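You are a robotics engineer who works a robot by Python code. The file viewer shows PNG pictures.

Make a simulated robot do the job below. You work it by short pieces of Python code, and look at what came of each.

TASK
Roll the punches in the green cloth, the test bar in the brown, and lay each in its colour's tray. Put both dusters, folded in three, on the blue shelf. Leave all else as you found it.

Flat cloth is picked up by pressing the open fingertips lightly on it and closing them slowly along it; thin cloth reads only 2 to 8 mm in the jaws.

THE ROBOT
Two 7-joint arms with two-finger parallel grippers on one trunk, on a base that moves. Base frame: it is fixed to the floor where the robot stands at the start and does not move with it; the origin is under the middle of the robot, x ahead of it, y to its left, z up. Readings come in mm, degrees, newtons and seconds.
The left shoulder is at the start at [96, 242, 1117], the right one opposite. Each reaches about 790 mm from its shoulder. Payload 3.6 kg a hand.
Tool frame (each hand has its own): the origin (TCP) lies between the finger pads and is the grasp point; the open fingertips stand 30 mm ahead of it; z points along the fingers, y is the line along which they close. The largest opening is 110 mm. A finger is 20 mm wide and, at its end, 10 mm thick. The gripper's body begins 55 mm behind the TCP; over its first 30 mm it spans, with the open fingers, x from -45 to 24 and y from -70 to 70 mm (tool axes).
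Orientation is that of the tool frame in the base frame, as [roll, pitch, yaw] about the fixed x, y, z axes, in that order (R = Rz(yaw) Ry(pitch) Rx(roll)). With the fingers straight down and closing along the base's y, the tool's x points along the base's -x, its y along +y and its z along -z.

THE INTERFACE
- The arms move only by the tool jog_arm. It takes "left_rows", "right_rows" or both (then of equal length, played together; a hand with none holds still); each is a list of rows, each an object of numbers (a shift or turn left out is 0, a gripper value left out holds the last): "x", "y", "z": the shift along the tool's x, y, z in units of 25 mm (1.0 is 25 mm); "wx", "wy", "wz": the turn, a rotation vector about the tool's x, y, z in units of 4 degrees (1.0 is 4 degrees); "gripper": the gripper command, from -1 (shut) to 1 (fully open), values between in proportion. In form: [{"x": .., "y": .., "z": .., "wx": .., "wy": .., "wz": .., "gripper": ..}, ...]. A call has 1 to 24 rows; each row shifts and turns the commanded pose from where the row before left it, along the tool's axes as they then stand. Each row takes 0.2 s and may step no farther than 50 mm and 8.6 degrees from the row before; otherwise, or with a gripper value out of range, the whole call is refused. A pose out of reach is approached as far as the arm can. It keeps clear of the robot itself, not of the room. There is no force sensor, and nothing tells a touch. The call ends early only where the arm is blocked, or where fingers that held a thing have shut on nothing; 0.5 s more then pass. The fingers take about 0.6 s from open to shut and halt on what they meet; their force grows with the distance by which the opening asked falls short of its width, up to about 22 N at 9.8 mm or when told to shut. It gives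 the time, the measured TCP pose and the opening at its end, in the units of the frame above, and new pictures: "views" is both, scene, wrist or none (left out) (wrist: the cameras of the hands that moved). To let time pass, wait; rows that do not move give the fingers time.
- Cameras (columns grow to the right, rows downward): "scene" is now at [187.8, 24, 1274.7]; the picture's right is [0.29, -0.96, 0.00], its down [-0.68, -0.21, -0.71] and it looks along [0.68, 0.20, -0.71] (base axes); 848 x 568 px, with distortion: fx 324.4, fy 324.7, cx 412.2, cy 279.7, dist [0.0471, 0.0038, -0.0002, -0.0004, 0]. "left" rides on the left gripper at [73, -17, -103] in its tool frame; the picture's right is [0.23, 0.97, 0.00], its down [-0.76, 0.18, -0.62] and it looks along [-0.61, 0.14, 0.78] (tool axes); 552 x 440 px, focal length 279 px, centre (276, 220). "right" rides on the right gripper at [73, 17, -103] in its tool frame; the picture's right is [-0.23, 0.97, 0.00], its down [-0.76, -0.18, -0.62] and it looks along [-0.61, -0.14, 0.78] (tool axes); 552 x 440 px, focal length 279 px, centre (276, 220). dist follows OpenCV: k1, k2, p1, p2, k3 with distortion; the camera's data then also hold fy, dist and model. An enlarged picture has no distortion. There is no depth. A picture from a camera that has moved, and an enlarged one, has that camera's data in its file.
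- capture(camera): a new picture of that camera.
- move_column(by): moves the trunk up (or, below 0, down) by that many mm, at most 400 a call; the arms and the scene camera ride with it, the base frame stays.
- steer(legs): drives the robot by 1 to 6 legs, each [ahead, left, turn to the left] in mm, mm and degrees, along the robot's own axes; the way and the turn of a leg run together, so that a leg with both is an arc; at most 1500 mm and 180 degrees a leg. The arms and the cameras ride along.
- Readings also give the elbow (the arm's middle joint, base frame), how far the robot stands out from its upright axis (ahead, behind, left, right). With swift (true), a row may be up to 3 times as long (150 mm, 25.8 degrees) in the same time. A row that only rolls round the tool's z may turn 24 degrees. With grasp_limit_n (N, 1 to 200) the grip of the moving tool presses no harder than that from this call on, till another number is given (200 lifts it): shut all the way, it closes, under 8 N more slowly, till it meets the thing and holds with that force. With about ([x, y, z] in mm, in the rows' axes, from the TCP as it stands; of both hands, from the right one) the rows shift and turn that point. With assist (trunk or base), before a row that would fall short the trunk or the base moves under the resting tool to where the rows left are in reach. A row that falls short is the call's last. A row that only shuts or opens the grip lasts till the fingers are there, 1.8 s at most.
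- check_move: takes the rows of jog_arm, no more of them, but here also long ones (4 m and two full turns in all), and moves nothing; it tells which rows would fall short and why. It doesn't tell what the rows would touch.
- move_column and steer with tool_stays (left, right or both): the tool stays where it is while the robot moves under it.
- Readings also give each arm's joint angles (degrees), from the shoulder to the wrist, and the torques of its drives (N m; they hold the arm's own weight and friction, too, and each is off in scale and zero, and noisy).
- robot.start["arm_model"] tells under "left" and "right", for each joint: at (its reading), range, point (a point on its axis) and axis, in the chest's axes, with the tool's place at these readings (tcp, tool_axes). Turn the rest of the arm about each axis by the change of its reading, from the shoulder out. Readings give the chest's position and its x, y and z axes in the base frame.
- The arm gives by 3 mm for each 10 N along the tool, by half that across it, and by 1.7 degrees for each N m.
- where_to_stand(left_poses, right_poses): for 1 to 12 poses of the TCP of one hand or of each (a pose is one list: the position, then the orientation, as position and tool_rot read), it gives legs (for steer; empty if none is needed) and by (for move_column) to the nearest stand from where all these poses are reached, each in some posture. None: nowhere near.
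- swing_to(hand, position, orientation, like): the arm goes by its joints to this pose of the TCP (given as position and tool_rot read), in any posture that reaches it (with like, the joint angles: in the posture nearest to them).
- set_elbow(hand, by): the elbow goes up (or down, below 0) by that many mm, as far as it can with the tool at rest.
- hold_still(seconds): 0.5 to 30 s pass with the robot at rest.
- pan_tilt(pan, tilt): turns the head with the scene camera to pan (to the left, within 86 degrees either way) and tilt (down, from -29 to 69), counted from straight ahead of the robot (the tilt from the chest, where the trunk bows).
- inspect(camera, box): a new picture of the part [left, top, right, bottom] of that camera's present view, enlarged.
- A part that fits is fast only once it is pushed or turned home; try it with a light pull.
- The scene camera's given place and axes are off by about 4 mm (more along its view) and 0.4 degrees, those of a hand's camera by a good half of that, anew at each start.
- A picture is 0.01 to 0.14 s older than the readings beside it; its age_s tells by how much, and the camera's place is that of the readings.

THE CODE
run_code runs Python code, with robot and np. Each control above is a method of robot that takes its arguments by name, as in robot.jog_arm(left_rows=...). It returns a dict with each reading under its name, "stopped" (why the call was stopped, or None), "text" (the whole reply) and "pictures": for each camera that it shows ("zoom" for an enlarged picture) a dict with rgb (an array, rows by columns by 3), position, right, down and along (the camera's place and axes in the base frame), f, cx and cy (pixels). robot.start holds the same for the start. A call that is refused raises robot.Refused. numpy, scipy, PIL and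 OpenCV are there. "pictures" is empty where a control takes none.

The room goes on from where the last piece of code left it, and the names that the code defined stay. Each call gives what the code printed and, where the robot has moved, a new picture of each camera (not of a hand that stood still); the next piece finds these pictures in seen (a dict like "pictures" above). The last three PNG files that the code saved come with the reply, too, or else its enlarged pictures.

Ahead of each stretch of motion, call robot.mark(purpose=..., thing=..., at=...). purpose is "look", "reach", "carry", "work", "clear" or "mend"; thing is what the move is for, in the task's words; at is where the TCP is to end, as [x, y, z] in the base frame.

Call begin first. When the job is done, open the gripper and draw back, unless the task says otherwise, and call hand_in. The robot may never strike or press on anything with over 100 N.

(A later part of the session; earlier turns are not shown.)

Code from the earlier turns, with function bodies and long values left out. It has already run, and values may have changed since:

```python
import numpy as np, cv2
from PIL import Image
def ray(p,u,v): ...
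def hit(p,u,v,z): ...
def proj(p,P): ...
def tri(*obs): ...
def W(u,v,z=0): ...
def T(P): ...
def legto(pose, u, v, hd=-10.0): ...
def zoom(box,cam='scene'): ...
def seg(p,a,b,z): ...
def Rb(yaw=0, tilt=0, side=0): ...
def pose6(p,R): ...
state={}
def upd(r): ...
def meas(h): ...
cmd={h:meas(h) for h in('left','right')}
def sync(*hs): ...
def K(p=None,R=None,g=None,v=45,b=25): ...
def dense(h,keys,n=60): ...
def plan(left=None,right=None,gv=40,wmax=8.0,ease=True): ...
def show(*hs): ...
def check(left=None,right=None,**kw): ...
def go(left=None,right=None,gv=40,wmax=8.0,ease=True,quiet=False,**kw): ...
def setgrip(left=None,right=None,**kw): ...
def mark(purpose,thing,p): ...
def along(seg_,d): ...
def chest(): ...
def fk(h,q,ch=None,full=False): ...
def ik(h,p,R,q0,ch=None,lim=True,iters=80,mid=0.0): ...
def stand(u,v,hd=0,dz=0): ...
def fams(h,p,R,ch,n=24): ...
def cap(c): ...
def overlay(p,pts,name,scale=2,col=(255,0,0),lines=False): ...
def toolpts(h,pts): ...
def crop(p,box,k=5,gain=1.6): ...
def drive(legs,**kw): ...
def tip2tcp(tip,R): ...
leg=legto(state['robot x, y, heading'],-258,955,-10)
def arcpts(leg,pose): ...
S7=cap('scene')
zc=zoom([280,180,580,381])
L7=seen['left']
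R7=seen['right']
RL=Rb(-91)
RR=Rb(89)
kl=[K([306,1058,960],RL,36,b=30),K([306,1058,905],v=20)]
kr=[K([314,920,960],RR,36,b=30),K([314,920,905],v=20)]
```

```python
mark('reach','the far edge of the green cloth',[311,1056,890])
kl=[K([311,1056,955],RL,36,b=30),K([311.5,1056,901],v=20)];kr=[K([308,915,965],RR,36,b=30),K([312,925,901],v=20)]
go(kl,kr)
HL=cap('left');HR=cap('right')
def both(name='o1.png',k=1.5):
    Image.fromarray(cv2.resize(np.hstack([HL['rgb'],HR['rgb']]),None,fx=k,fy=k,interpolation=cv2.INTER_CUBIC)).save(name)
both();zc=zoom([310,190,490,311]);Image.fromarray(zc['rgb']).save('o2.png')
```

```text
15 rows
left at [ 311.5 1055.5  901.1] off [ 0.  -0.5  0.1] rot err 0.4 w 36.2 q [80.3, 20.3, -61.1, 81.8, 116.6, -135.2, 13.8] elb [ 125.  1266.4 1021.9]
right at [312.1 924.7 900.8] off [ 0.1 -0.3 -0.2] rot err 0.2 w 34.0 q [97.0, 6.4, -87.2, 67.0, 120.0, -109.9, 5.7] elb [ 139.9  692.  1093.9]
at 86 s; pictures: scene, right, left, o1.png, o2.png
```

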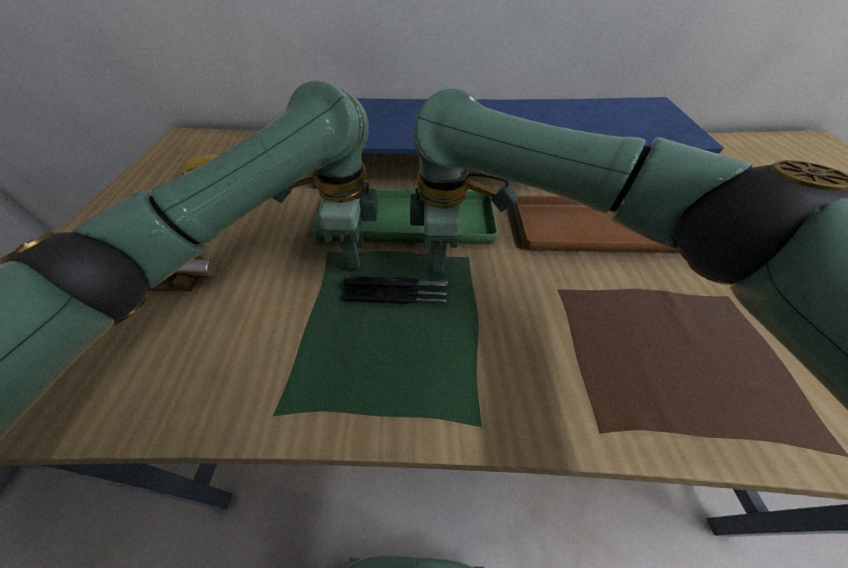

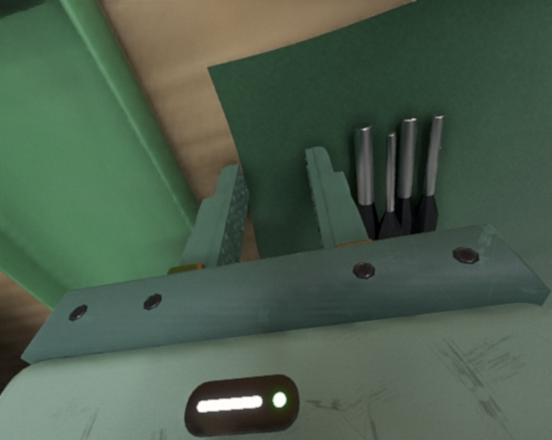

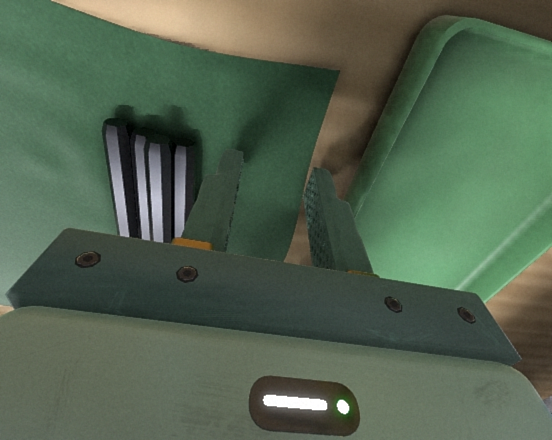

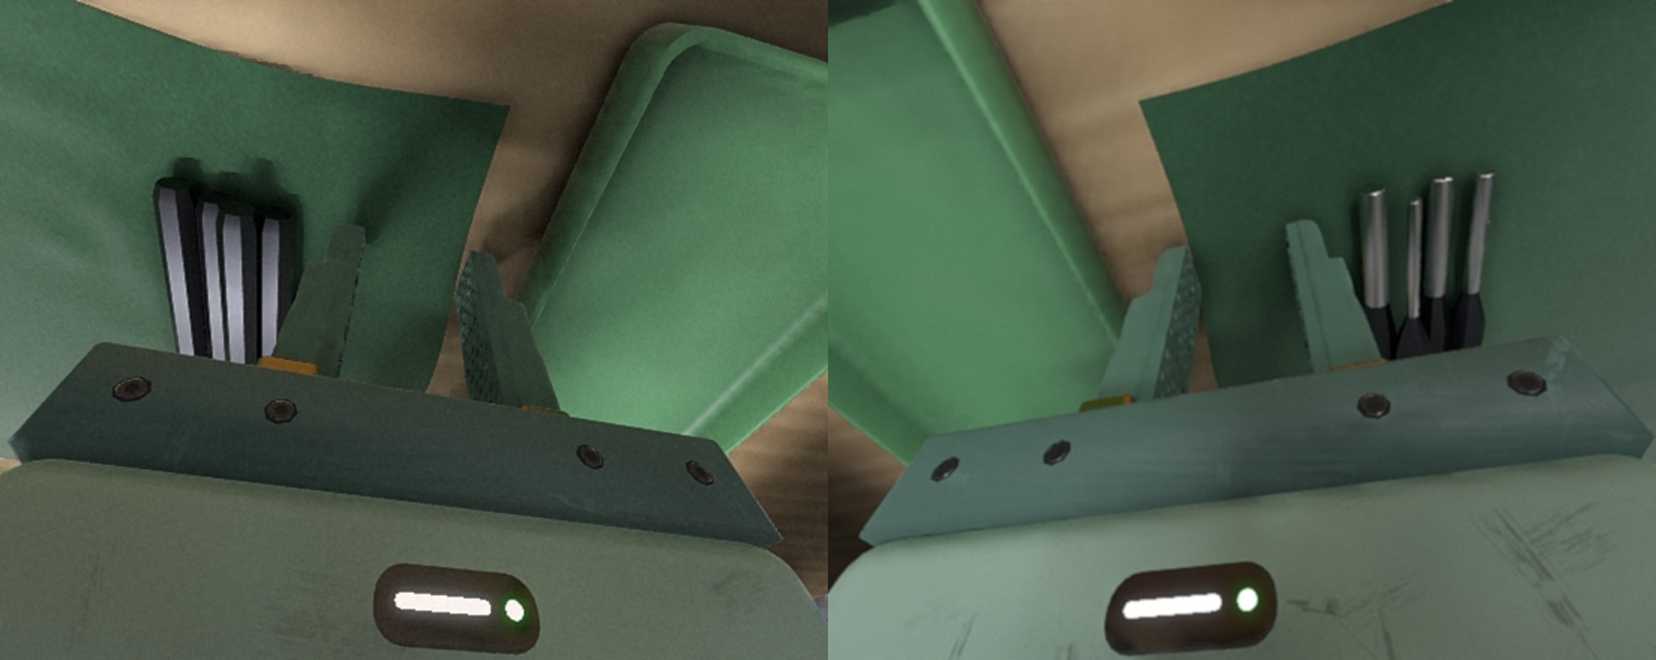

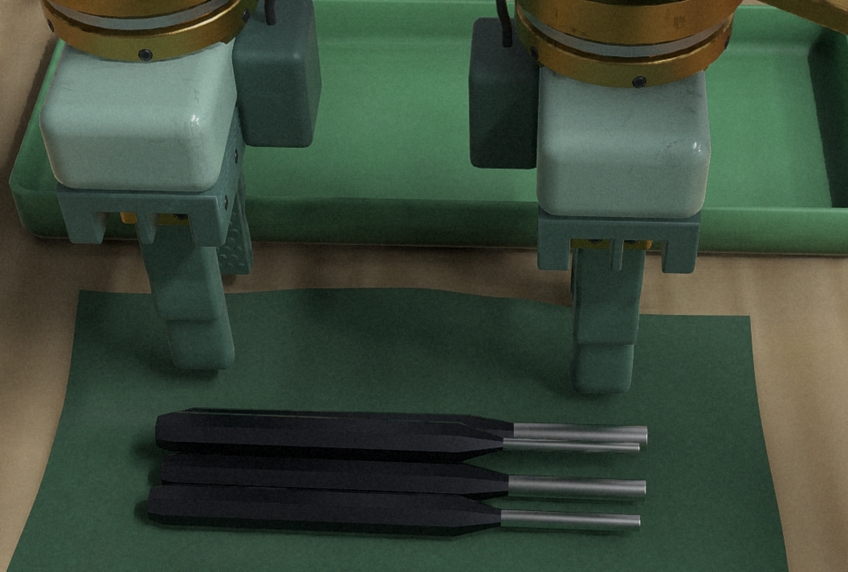

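```python
eL=np.array([T(hit(HL,*uv,857)) for uv in[(339,71),(311,163),(299,215),(285,260)]]);print(eL)
eR=np.array([T(hit(HR,*uv,861)) for uv in[(208,67),(237,150),(252,215),(258,257)]]);print(eR)
uL=np.interp(1056,eL[::-1,1],eL[::-1,0]);uR=np.interp(925,eR[:,1],eR[:,0]);print(uL,uR)
mark('work','the far edge of the green cloth',[uL-22,1056,887])
go([K([uL-4-18,1056,886.5],v=6)],[K([uR-4-17,925,890.5],v=6)])
print(state['left_joint torques'],state['right_joint torques'])
```

```text
[[ 330.7 1107.7  857. ]
 [ 331.7 1058.6  857. ]
 [ 335.1 1020.   857. ]
 [ 336.1  975.5  857. ]]
[[330.6 868.6 861. ]
 [331.  909.8 861. ]
 [336.3 954.3 861. ]
 [343.4 992.1 861. ]]
331.9689152125509 332.81792416685994
4 rows
left at [ 309.2 1055.5  890.6] off [-0.8 -0.5  4.1] rot err 0.3 w 35.1 q [78.7, 20.1, -60.7, 81.7, 114.5, -134.1, 12.1] elb [ 122.2 1265.7 1013.8]
right at [311.3 924.6 895.7] off [-0.6 -0.4  5.2] rot err 0.4 w 33.7 q [96.2, 6.6, -87.1, 67.4, 118.4, -108.7, 5.3] elb [ 139.1  690.9 1090. ]
[13.93, -0.14, 4.14, 1.31, 0.3, 0.23, 0.1] [13.3, -1.45, 4.56, 0.86, 0.07, -0.13, -0.09]
at 87 s; pictures: scene, right, left
```

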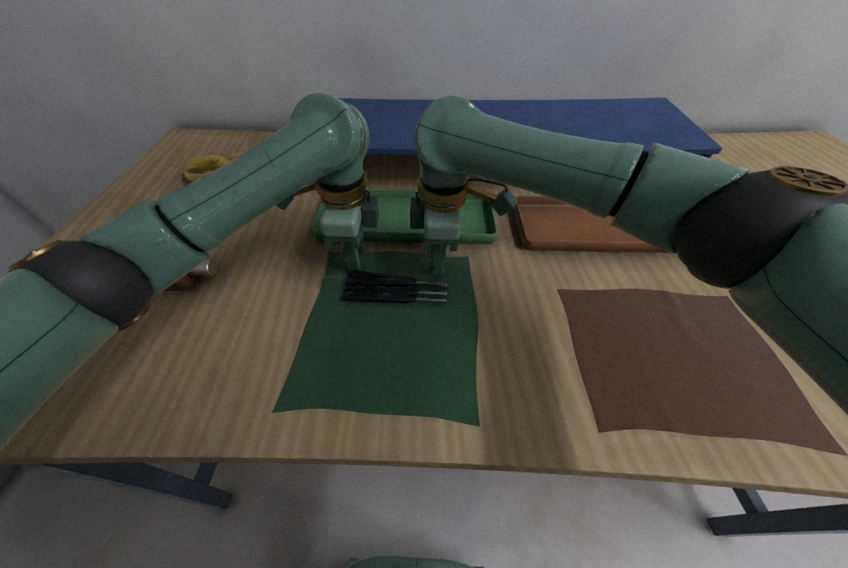

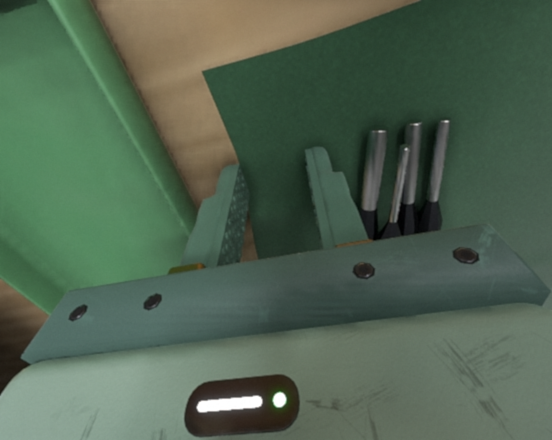

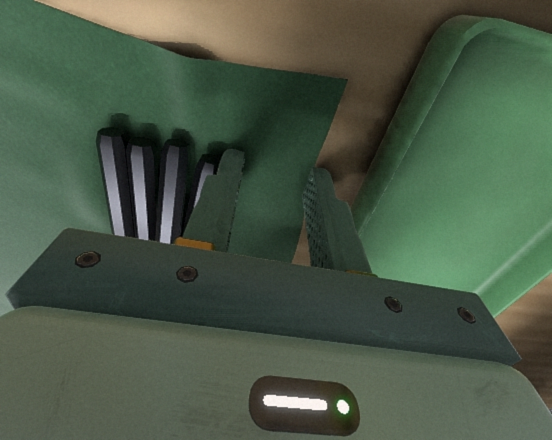

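```python
zc=zoom([320,235,470,335]);zl=zoom([60,40,360,279],'left');zr=zoom([190,40,490,279],'right')
```

```text
at 87 s; pictures: 152_zoom.png, 153_zoom.png, 154_zoom.png
```

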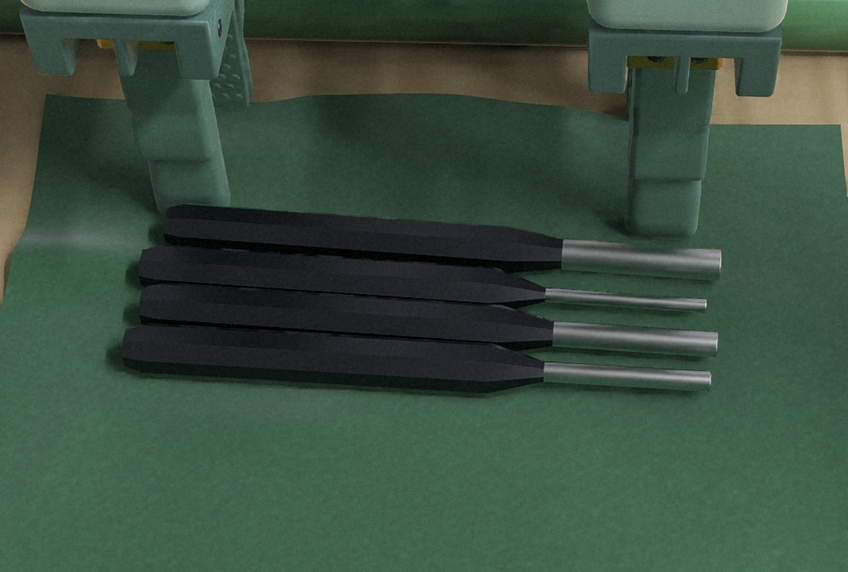

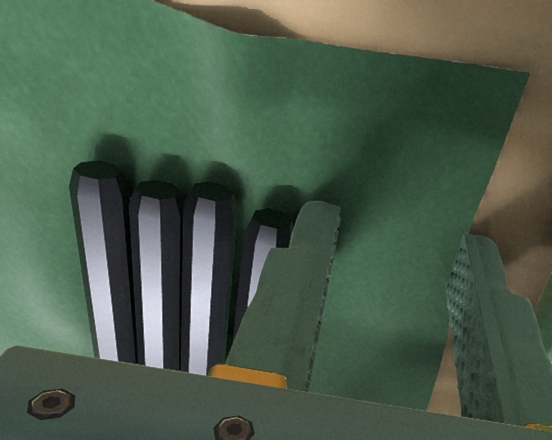

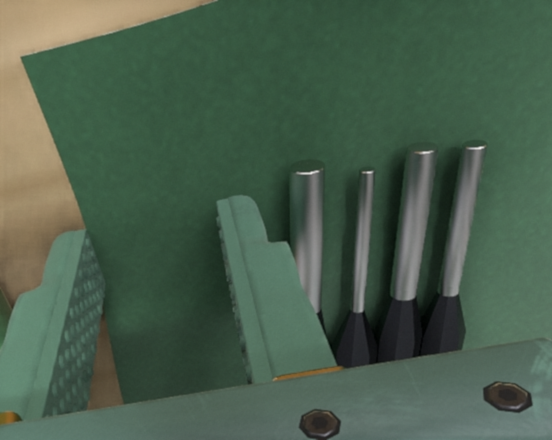

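```python
pl,pr=meas('left')[0],meas('right')[0]
cl,cr=cmd['left'][0],cmd['right'][0]
kl=[K([cl[0],cl[1],pl[2]-2],b=0),K([cl[0]-13,cl[1],pl[2]-2],None,6,b=0),K(None,None,0)]
kr=[K([cr[0],cr[1],pr[2]-2],b=0),K([cr[0]-13,cr[1],pr[2]-2],None,6,b=0),K(None,None,0)]
go(kl,kr,gv=4.5,ease=False)
zc=zoom([320,235,470,335]);zl=zoom([130,40,430,279],'left');zr=zoom([130,40,430,279],'right')
```

```text
9 rows
left at [ 296.9 1055.7  890.6] off [-0.1 -0.3  2. ] rot err 0.4 w 1.9 q [78.6, 22.1, -62.0, 86.4, 115.5, -133.8, 15.2] elb [ 119.3 1275.3 1014.1]
right at [299.  924.4 895.6] off [ 0.2 -0.6  1.9] rot err 0.3 w 1.9 q [96.4, 8.3, -87.7, 72.0, 119.0, -108.7, 8.2] elb [ 138.5  681.7 1090.1]
at 90 s; pictures: scene, right, left, 156_zoom.png, 157_zoom.png, 158_zoom.png
```

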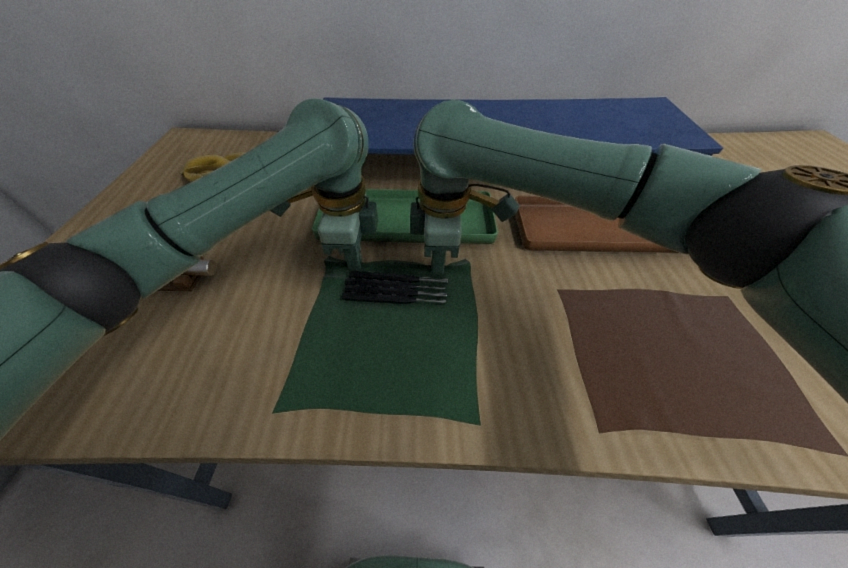

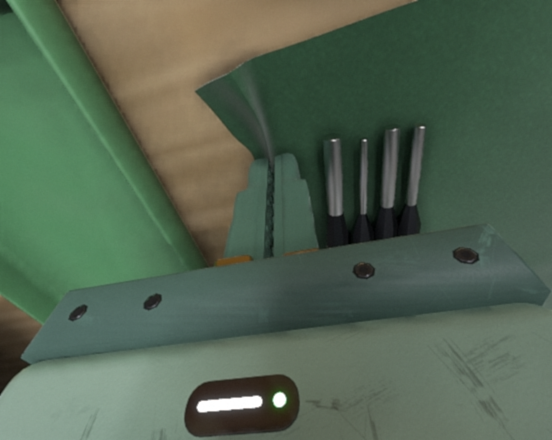

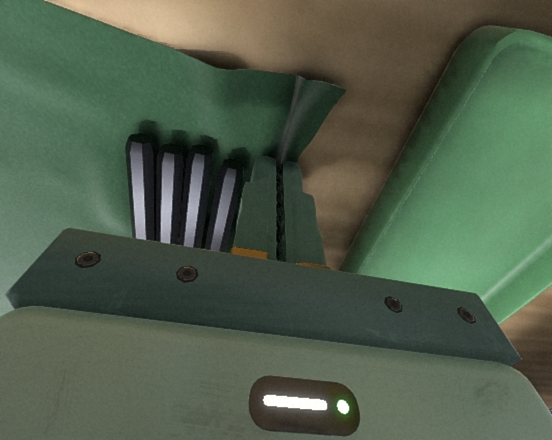

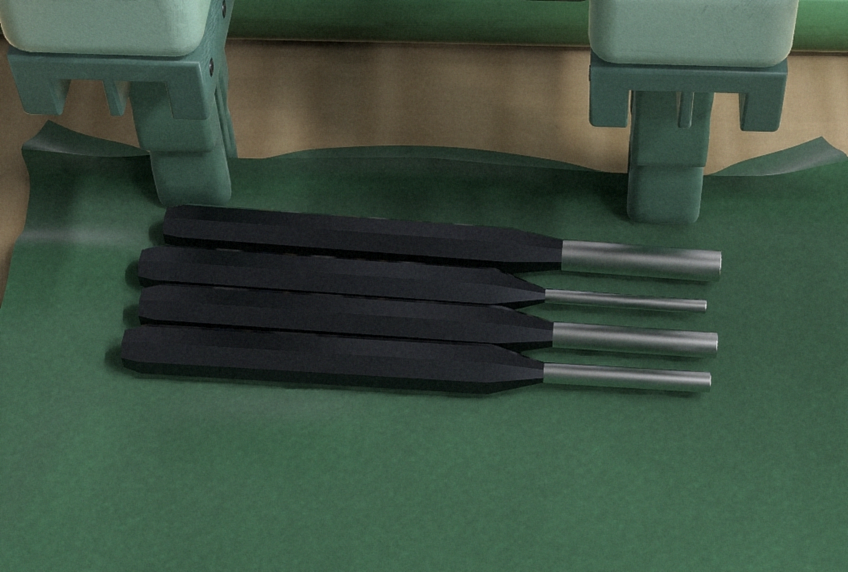

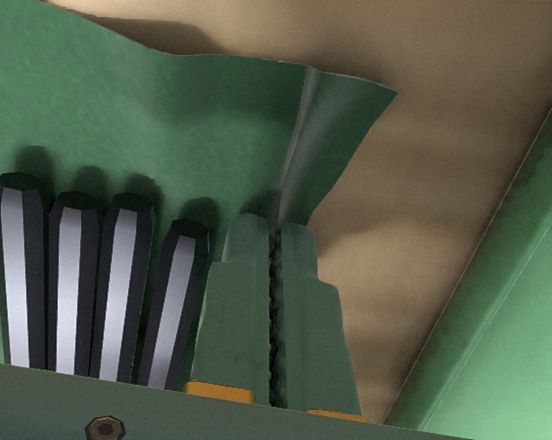

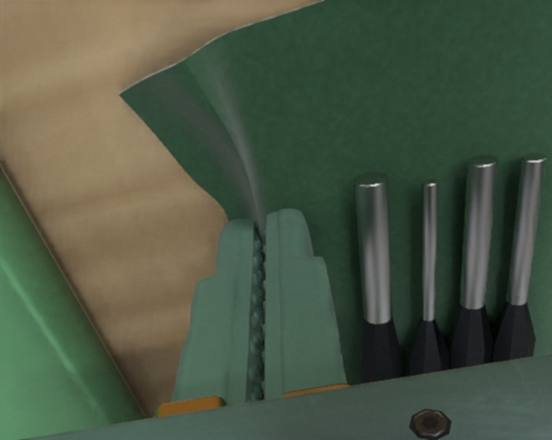

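```python
OFFS={'left':np.array([4.5,-2,0.]),'right':np.array([9.5,6,5.])}
YAW={'left':-91,'right':89}
def KT(h,tip,tilt=0,g=None,v=45,b=25,yaw=None,side=0):
    R=Rb(YAW[h] if yaw is None else yaw,tilt,side)
    return K(tip2tcp(np.array(tip,float)+OFFS[h],R),R,g,v,b)
def tip(h):
    p,R=meas(h);return p+30*R[:,2]-OFFS[h]
print(tip('left'),tip('right'))
vL,vR=tip('left')[1],tip('right')[1]
def two(path,vL,vR,du=(0,0)):
    return ([KT('left',[u+du[0],vL,z],t,g,v,b) for u,z,t,g,v,b in path],[KT('right',[u+du[1],vR,z],t,g,v,b) for u,z,t,g,v,b in path])
mark('work','the green cloth',[245,1056,920])
path=[(290,876,3,None,8,10),(280,889,12,None,8,10),(264,896,24,None,8,10)]
kl,kr=two(path,vL,vR);check(kl,kr);go(kl,kr)
zc=zoom([310,225,490,346]);zl=zoom([90,20,420,283],'left');zr=zoom([130,20,460,283],'right')
```

```text
[ 292.6 1057.7  860.6] [289.6 918.5 860.6]
9 rows: every row is in reach
9 rows
left at [ 256.3 1055.9  922.7] off [ 0.   0.2 -0.7] rot err 0.2 w 1.9 q [73.8, 29.9, -61.6, 116.6, 97.5, -132.9, 28.6] elb [  96.9 1316.1  998. ]
right at [261.3 924.4 928.9] off [-0.  -0.2  0.5] rot err 0.2 w 1.9 q [101.3, 16.3, -92.2, 103.5, 97.3, -104.4, 31.2] elb [ 134.   639.2 1114. ]
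at 93 s; pictures: scene, right, left, 162_zoom.png, 163_zoom.png, 164_zoom.png
```

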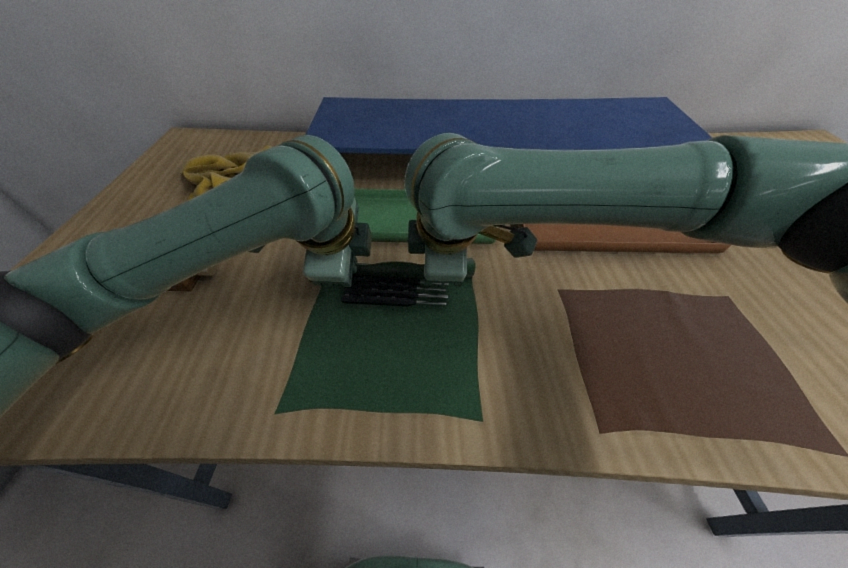

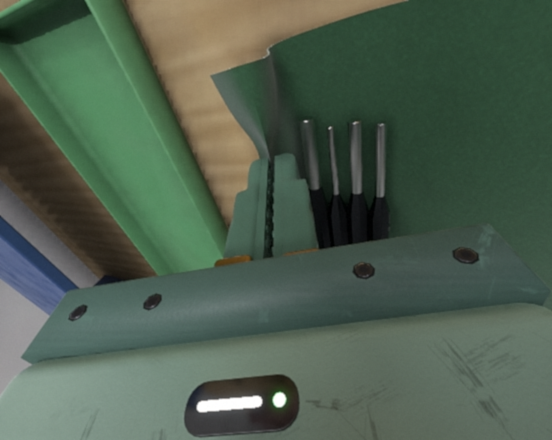

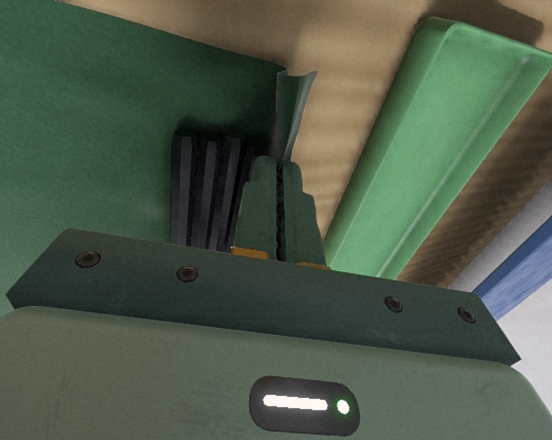

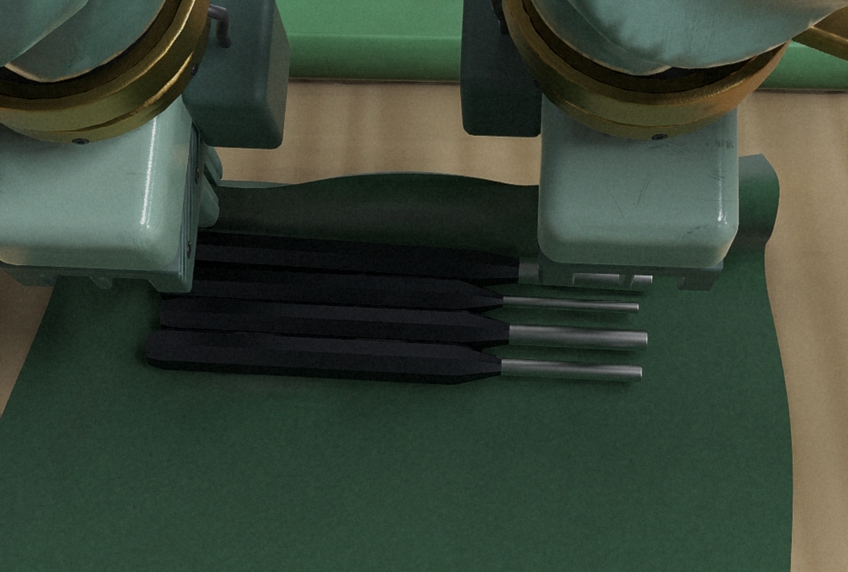

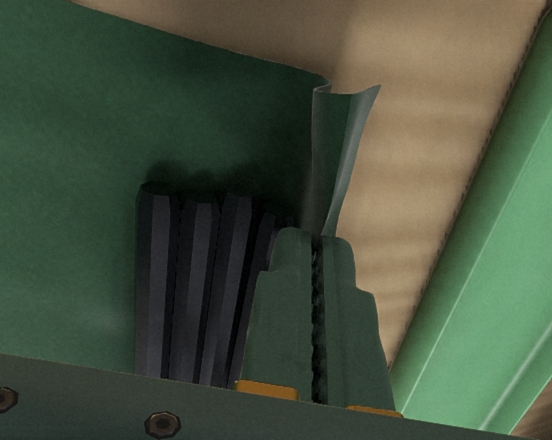

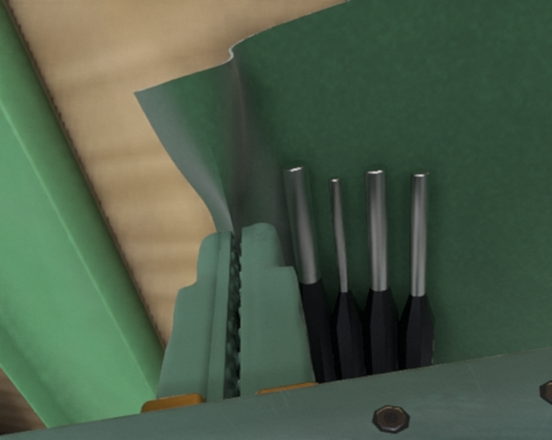

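```python
path=[(248,896,34,None,8,10),(230,891,42,None,8,10)]
kl,kr=two(path,vL,vR);check(kl,kr);go(kl,kr)
zc=zoom([290,225,500,366]);zl=zoom([90,0,420,263],'left');zr=zoom([130,0,460,263],'right')
```

```text
7 rows: every row is in reach
7 rows
left at [ 214.5 1055.   912.8] off [ 0.  -0.7 -0.5] rot err 0.3 w 1.9 q [66.1, 33.0, -68.5, 133.9, 73.9, -135.1, 37.7] elb [  71.2 1330.8  966. ]
right at [219.4 924.4 919.1] off [-0.  -0.1  0.8] rot err 0.2 w 1.9 q [101.7, 15.5, -101.3, 120.7, 80.4, -112.7, 55.2] elb [ 134.6  642.4 1112. ]
at 94 s; pictures: scene, right, left, 168_zoom.png, 169_zoom.png, 170_zoom.png
```

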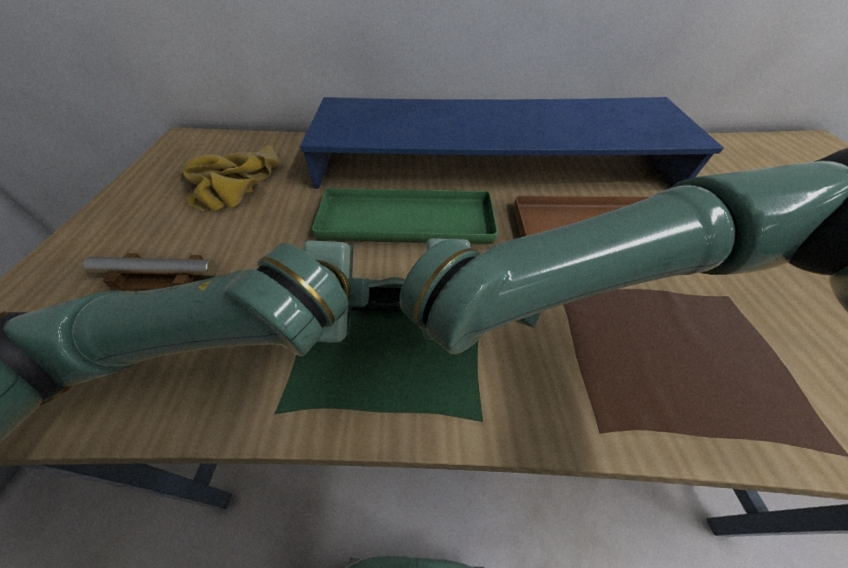

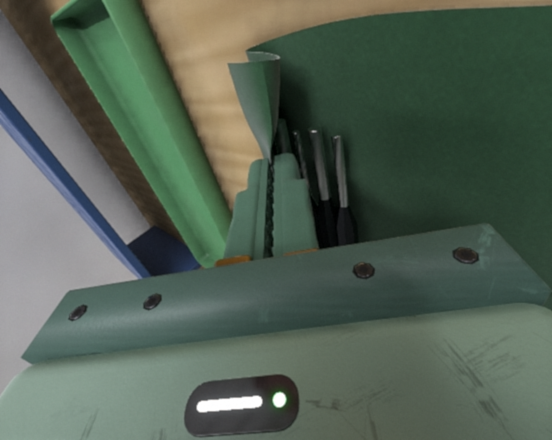

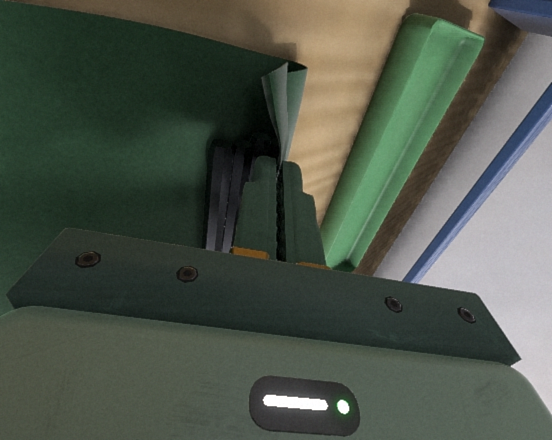

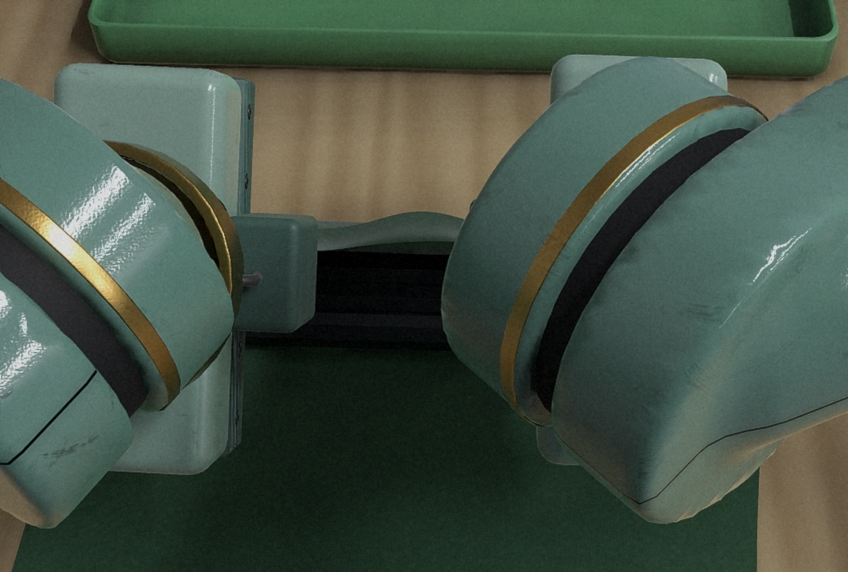

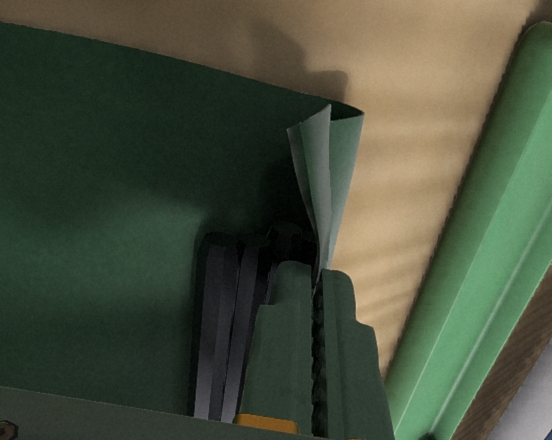

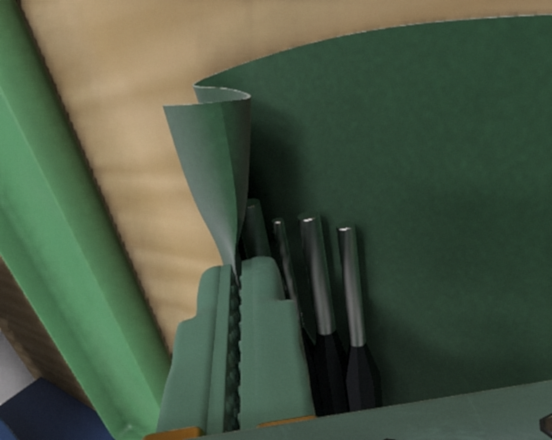

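```python
show('left','right'); print(tip('left'),tip('right'))
def ht(h,p,u,v,z): return T(hit(p,u,v,z+OFFS[h][2]))-OFFS[h]
print('pins',[ht('right',zr,u,v,868) for u,v in((346,229),(309,218),(279,220),(254,201))])
print('fold',ht('right',zr,196,86,865),ht('left',zl,363,114,865))
print('near rod',ht('left',zl,215,238,870),ht('left',zl,205,410,872),T(hit(zc,380,345,865)))
S=cap('scene');print('front edge',[T(hit(S,u,v,861)) for u,v in((276,413),(330,410),(400,413),(483,421))])
zl=zoom([190,100,330,212],'left');zr=zoom([240,90,380,202],'right')
```

```text
left at [ 214.5 1055.   912.8] off [ 0.  -0.7 -0.5] rot err 0.3 w 1.9 q [66.1, 33.0, -68.5, 133.9, 73.9, -135.1, 37.7] elb [  71.2 1330.8  966. ]
right at [219.4 924.4 919.1] off [-0.  -0.1  0.8] rot err 0.2 w 1.9 q [101.7, 15.5, -101.3, 120.7, 80.4, -112.7, 55.2] elb [ 134.6  642.4 1112. ]
[ 230.1 1057.   890.6] [230.  918.4 891.8]
pins [array([205.9, 906. , 868. ]), array([218.9, 903.5, 868. ]), array([231.4, 905.1, 868. ]), array([240.8, 899.1, 868. ])]
fold [257.1 864.  865. ] [ 264.9 1103.4  865. ]
near rod [ 207.  1068.6  870. ] [208.6 997.  872. ] [202.5 999.1 865. ]
front edge [array([  51.5, 1117.6,  861. ]), array([  56.2, 1053.3,  861. ]), array([ 54.8, 967.6, 861. ]), array([ 49. , 867.7, 861. ])]
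at 96 s; pictures: 173_zoom.png, 174_zoom.png
```

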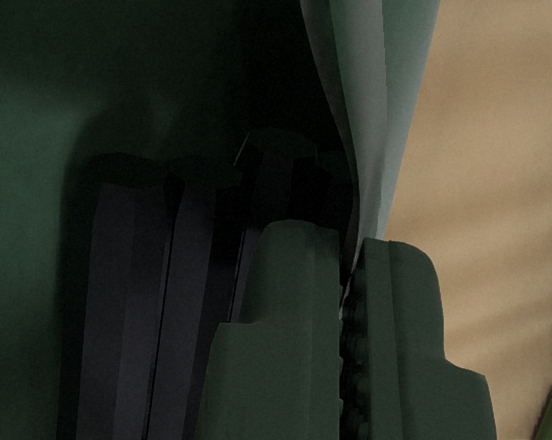

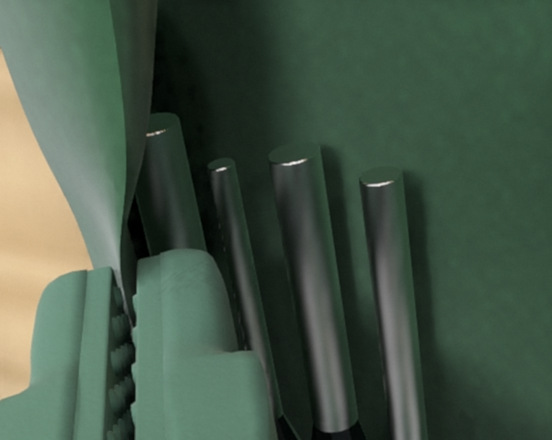

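```python
kl,kr=two([(221,886,44,None,6,5)],vL,vR);check(kl,kr);go(kl,kr)
mark('clear','the green cloth',[160,1056,950])
kl,kr=two([(224.5,890.5,44,14,6,0),(198,904,40,16,12,15),(165,935,22,30,25,10)],vL,vR);check(kl,kr);go(kl,kr,gv=8)
zc=zoom([290,225,500,366]);zl=zoom([130,0,460,263],'left');zr=zoom([90,0,420,263],'right')
```

```text
2 rows: every row is in reach
2 rows
left at [ 204.8 1055.1  907.4] off [ 0.1 -0.5 -0.2] rot err 0.3 w 1.9 q [64.6, 33.3, -70.2, 136.0, 70.7, -136.1, 39.4] elb [  66.6 1331.8  959.9]
right at [209.7 924.2 913.4] off [ 0.  -0.3  0.8] rot err 0.3 w 1.9 q [101.3, 14.8, -103.2, 122.8, 78.6, -115.1, 59.5] elb [ 135.9  645.5 1109.1]
7 rows: every row is in reach
8 rows
left at [ 157.7 1055.9  962.9] off [-0.5  0.2  0.1] rot err 0.2 w 30.0 q [87.5, 34.1, -71.1, 135.8, 119.4, -139.4, 56.3] elb [ 108.8 1334.3 1060. ]
right at [163.  925.1 968.7] off [-0.2  0.6  0.9] rot err 0.3 w 30.5 q [110.1, 16.3, -92.2, 121.5, 111.6, -111.4, 51.5] elb [ 131.2  638.7 1161.9]
at 99 s; pictures: scene, right, left, 179_zoom.png, 180_zoom.png, 181_zoom.png
```

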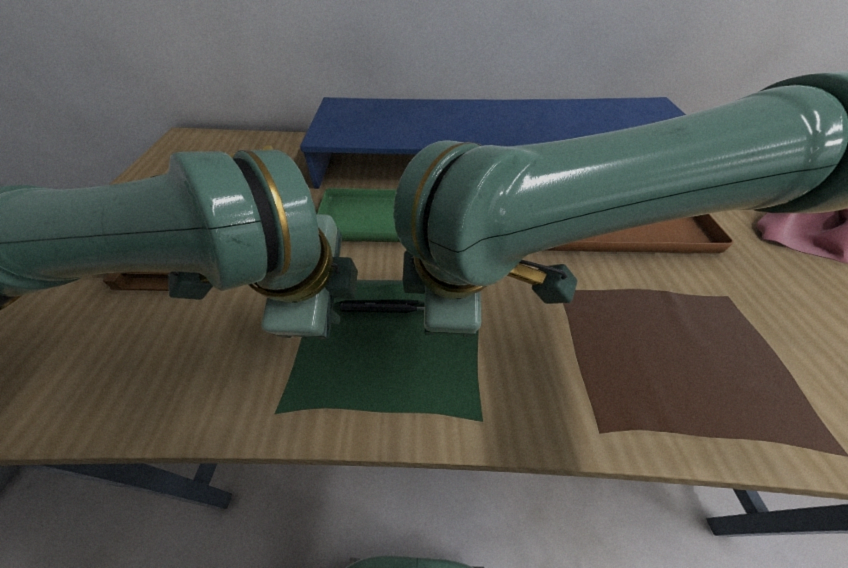

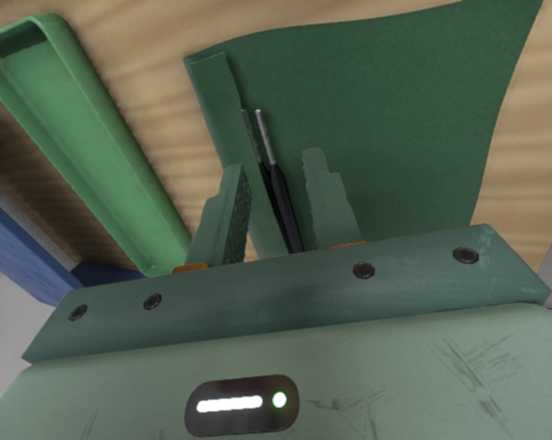

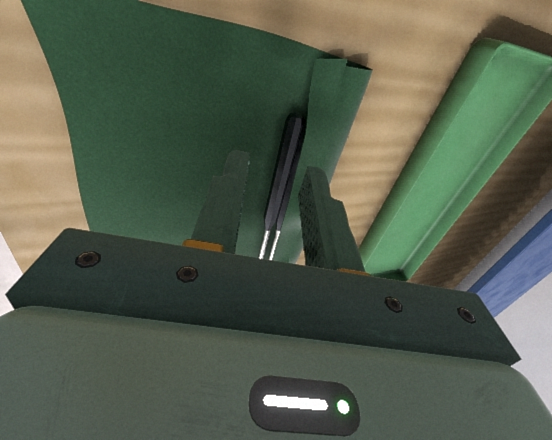

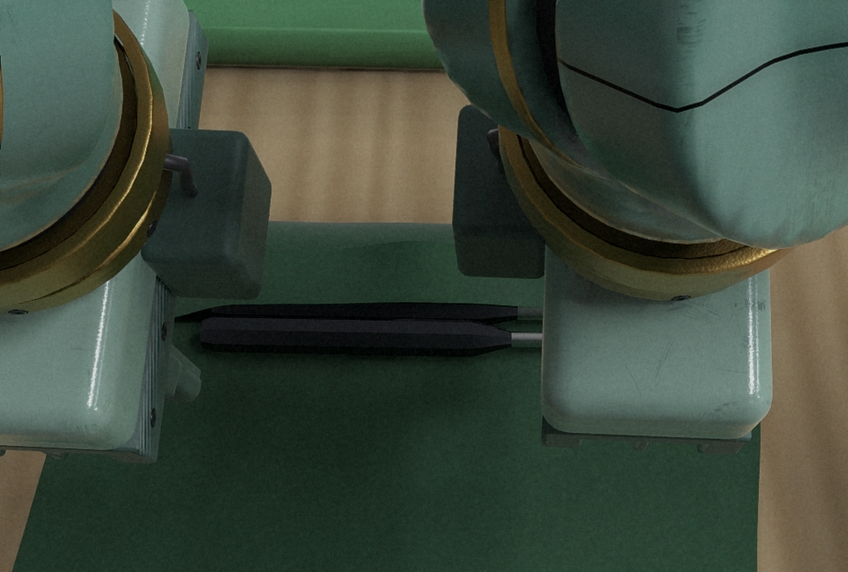

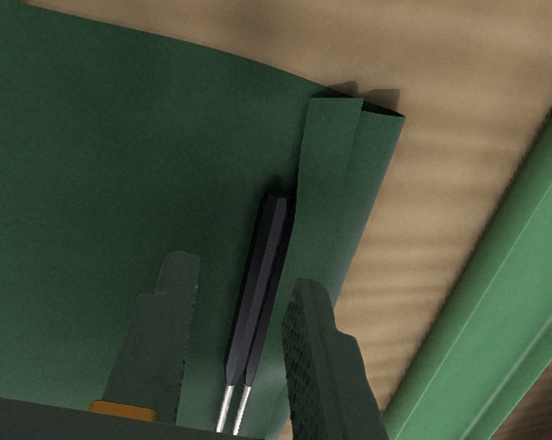

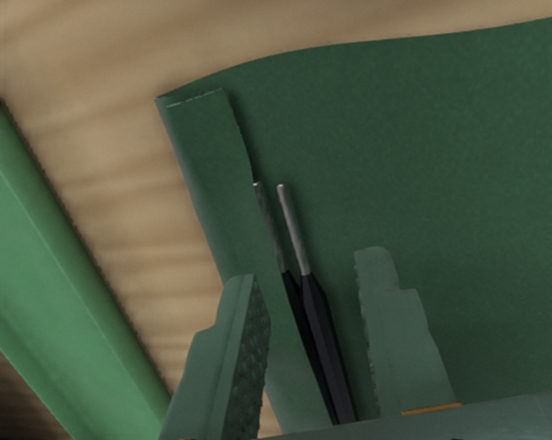

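```python
mark('reach','the near edge of the green cloth',[72,1056,890])
vL,vR=1059,921
kl,kr=two([(80,915,0,22,35,25),(69,872,0,22,18,10)],vL,vR,du=(0,-2));check(kl,kr);go(kl,kr)
HL=cap('left');HR=cap('right');both()
zc=zoom([280,240,520,401]);Image.fromarray(zc['rgb']).save('o2.png')
```

```text
7 rows: every row is in reach
7 rows
left at [  73.6 1057.   902.2] off [ 0.1 -0.   0.2] rot err 0.4 w 22.0 q [80.5, 34.7, -74.9, 138.4, 127.8, -132.1, 58.4] elb [  98.3 1336.7 1024.9]
right at [ 75.8 927.5 907.6] off [-0.7  0.5  0.6] rot err 0.4 w 23.5 q [101.9, 15.3, -93.8, 124.4, 120.3, -105.0, 52.2] elb [ 136.3  643.7 1115. ]
at 101 s; pictures: scene, right, left, o1.png, o2.png
```

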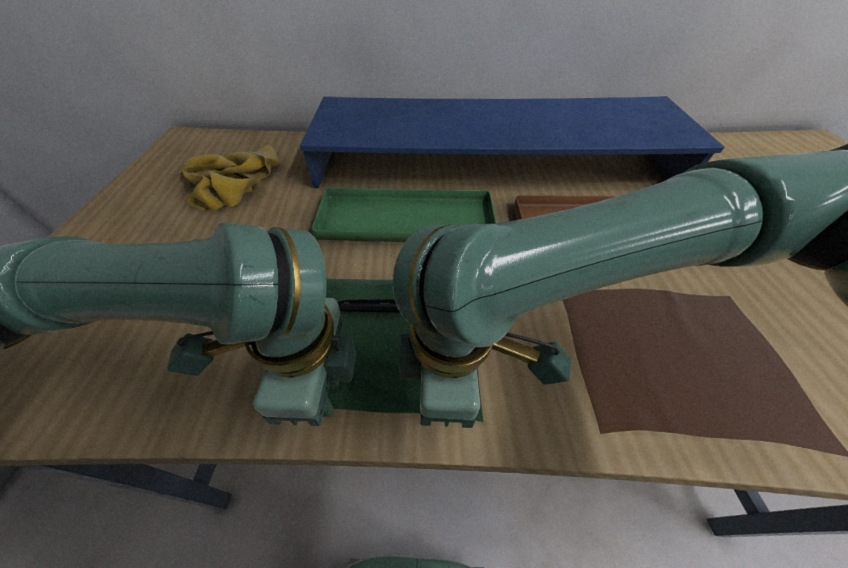

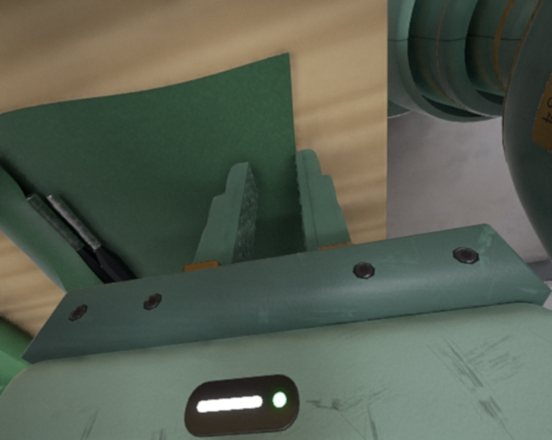

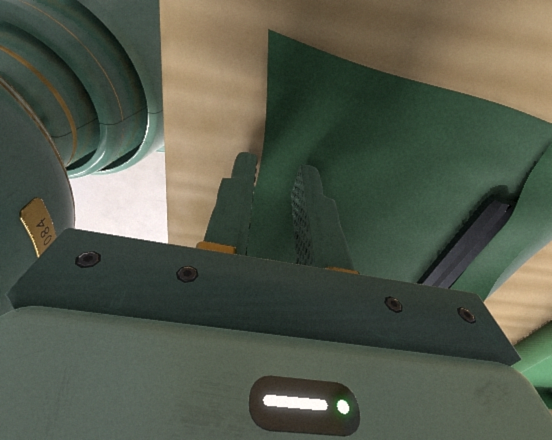

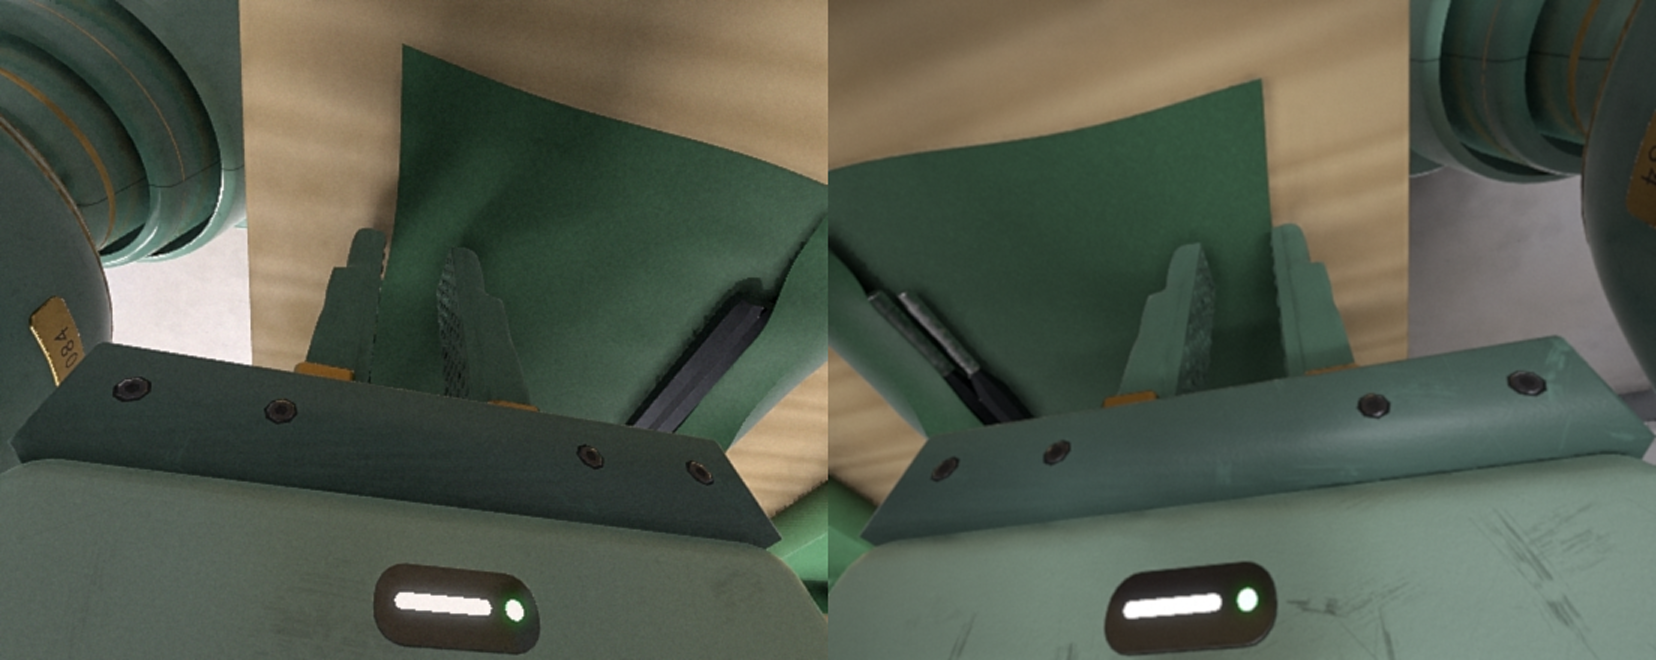

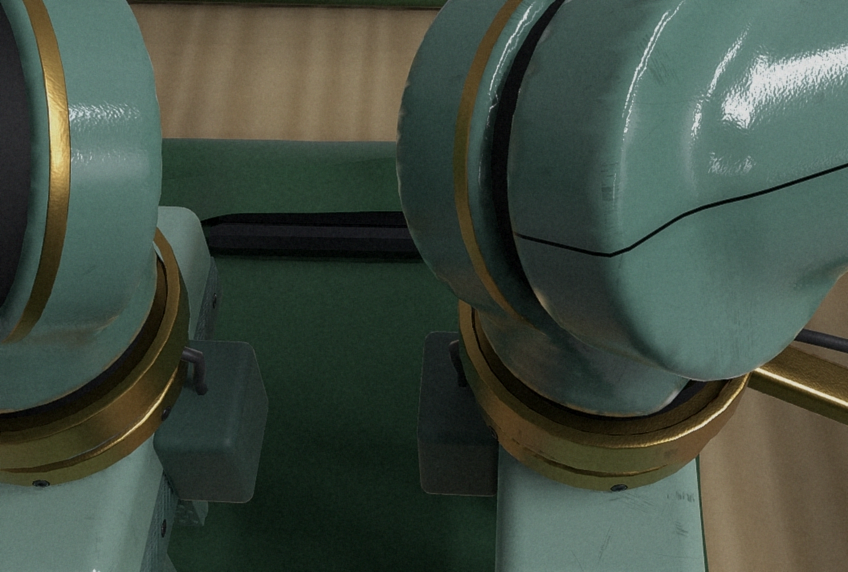

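```python
eL=np.array([ht('left',HL,*uv,861) for uv in[(269,29),(266,100),(261,160),(253,215)]]);print(eL)
eR=np.array([ht('right',HR,*uv,861) for uv in[(289,52),(294,120),(297,160)]]);print(eR)
print('rod B',ht('left',HL,497,203,872),ht('right',HR,51,197,870))
uL=np.interp(vL,eL[::-1,1],eL[::-1,0]);uR=np.interp(vR,eR[:,1],eR[:,0]);print(uL,uR)
mark('work','the near edge of the green cloth',[uL+25,1057,889])
go([KT('left',[uL+2+11,vL,858.8],v=6)],[KT('right',[uR+2+11.7,vR,858.8],v=6)])
print(tip('left'),tip('right'))
```

```text
[[  53.4 1120.2  861. ]
 [  57.5 1091.3  861. ]
 [  60.7 1058.7  861. ]
 [  62.4 1018.6  861. ]]
[[ 47.9 869.2 861. ]
 [ 52.  899.2 861. ]
 [ 55.1 921.6 861. ]]
rod B [ 201.4 1065.3  872. ] [198.4 905.  870. ]
60.661796876425754 54.9637432727475
4 rows
left at [  76.7 1056.7  891.9] off [-1.5 -0.3  3.1] rot err 0.3 w 22.1 q [78.3, 34.9, -74.9, 137.3, 125.4, -132.0, 56.4] elb [  94.1 1337.8 1014.9]
right at [ 78.1 926.9 894.1] off [-0.  -0.1  0.3] rot err 0.4 w 19.6 q [99.9, 15.5, -94.9, 123.8, 117.7, -104.5, 51.3] elb [ 135.4  643.3 1104. ]
[  72.3 1058.7  861.9] [ 68.7 921.  859.1]
at 103 s; pictures: scene, right, left
```

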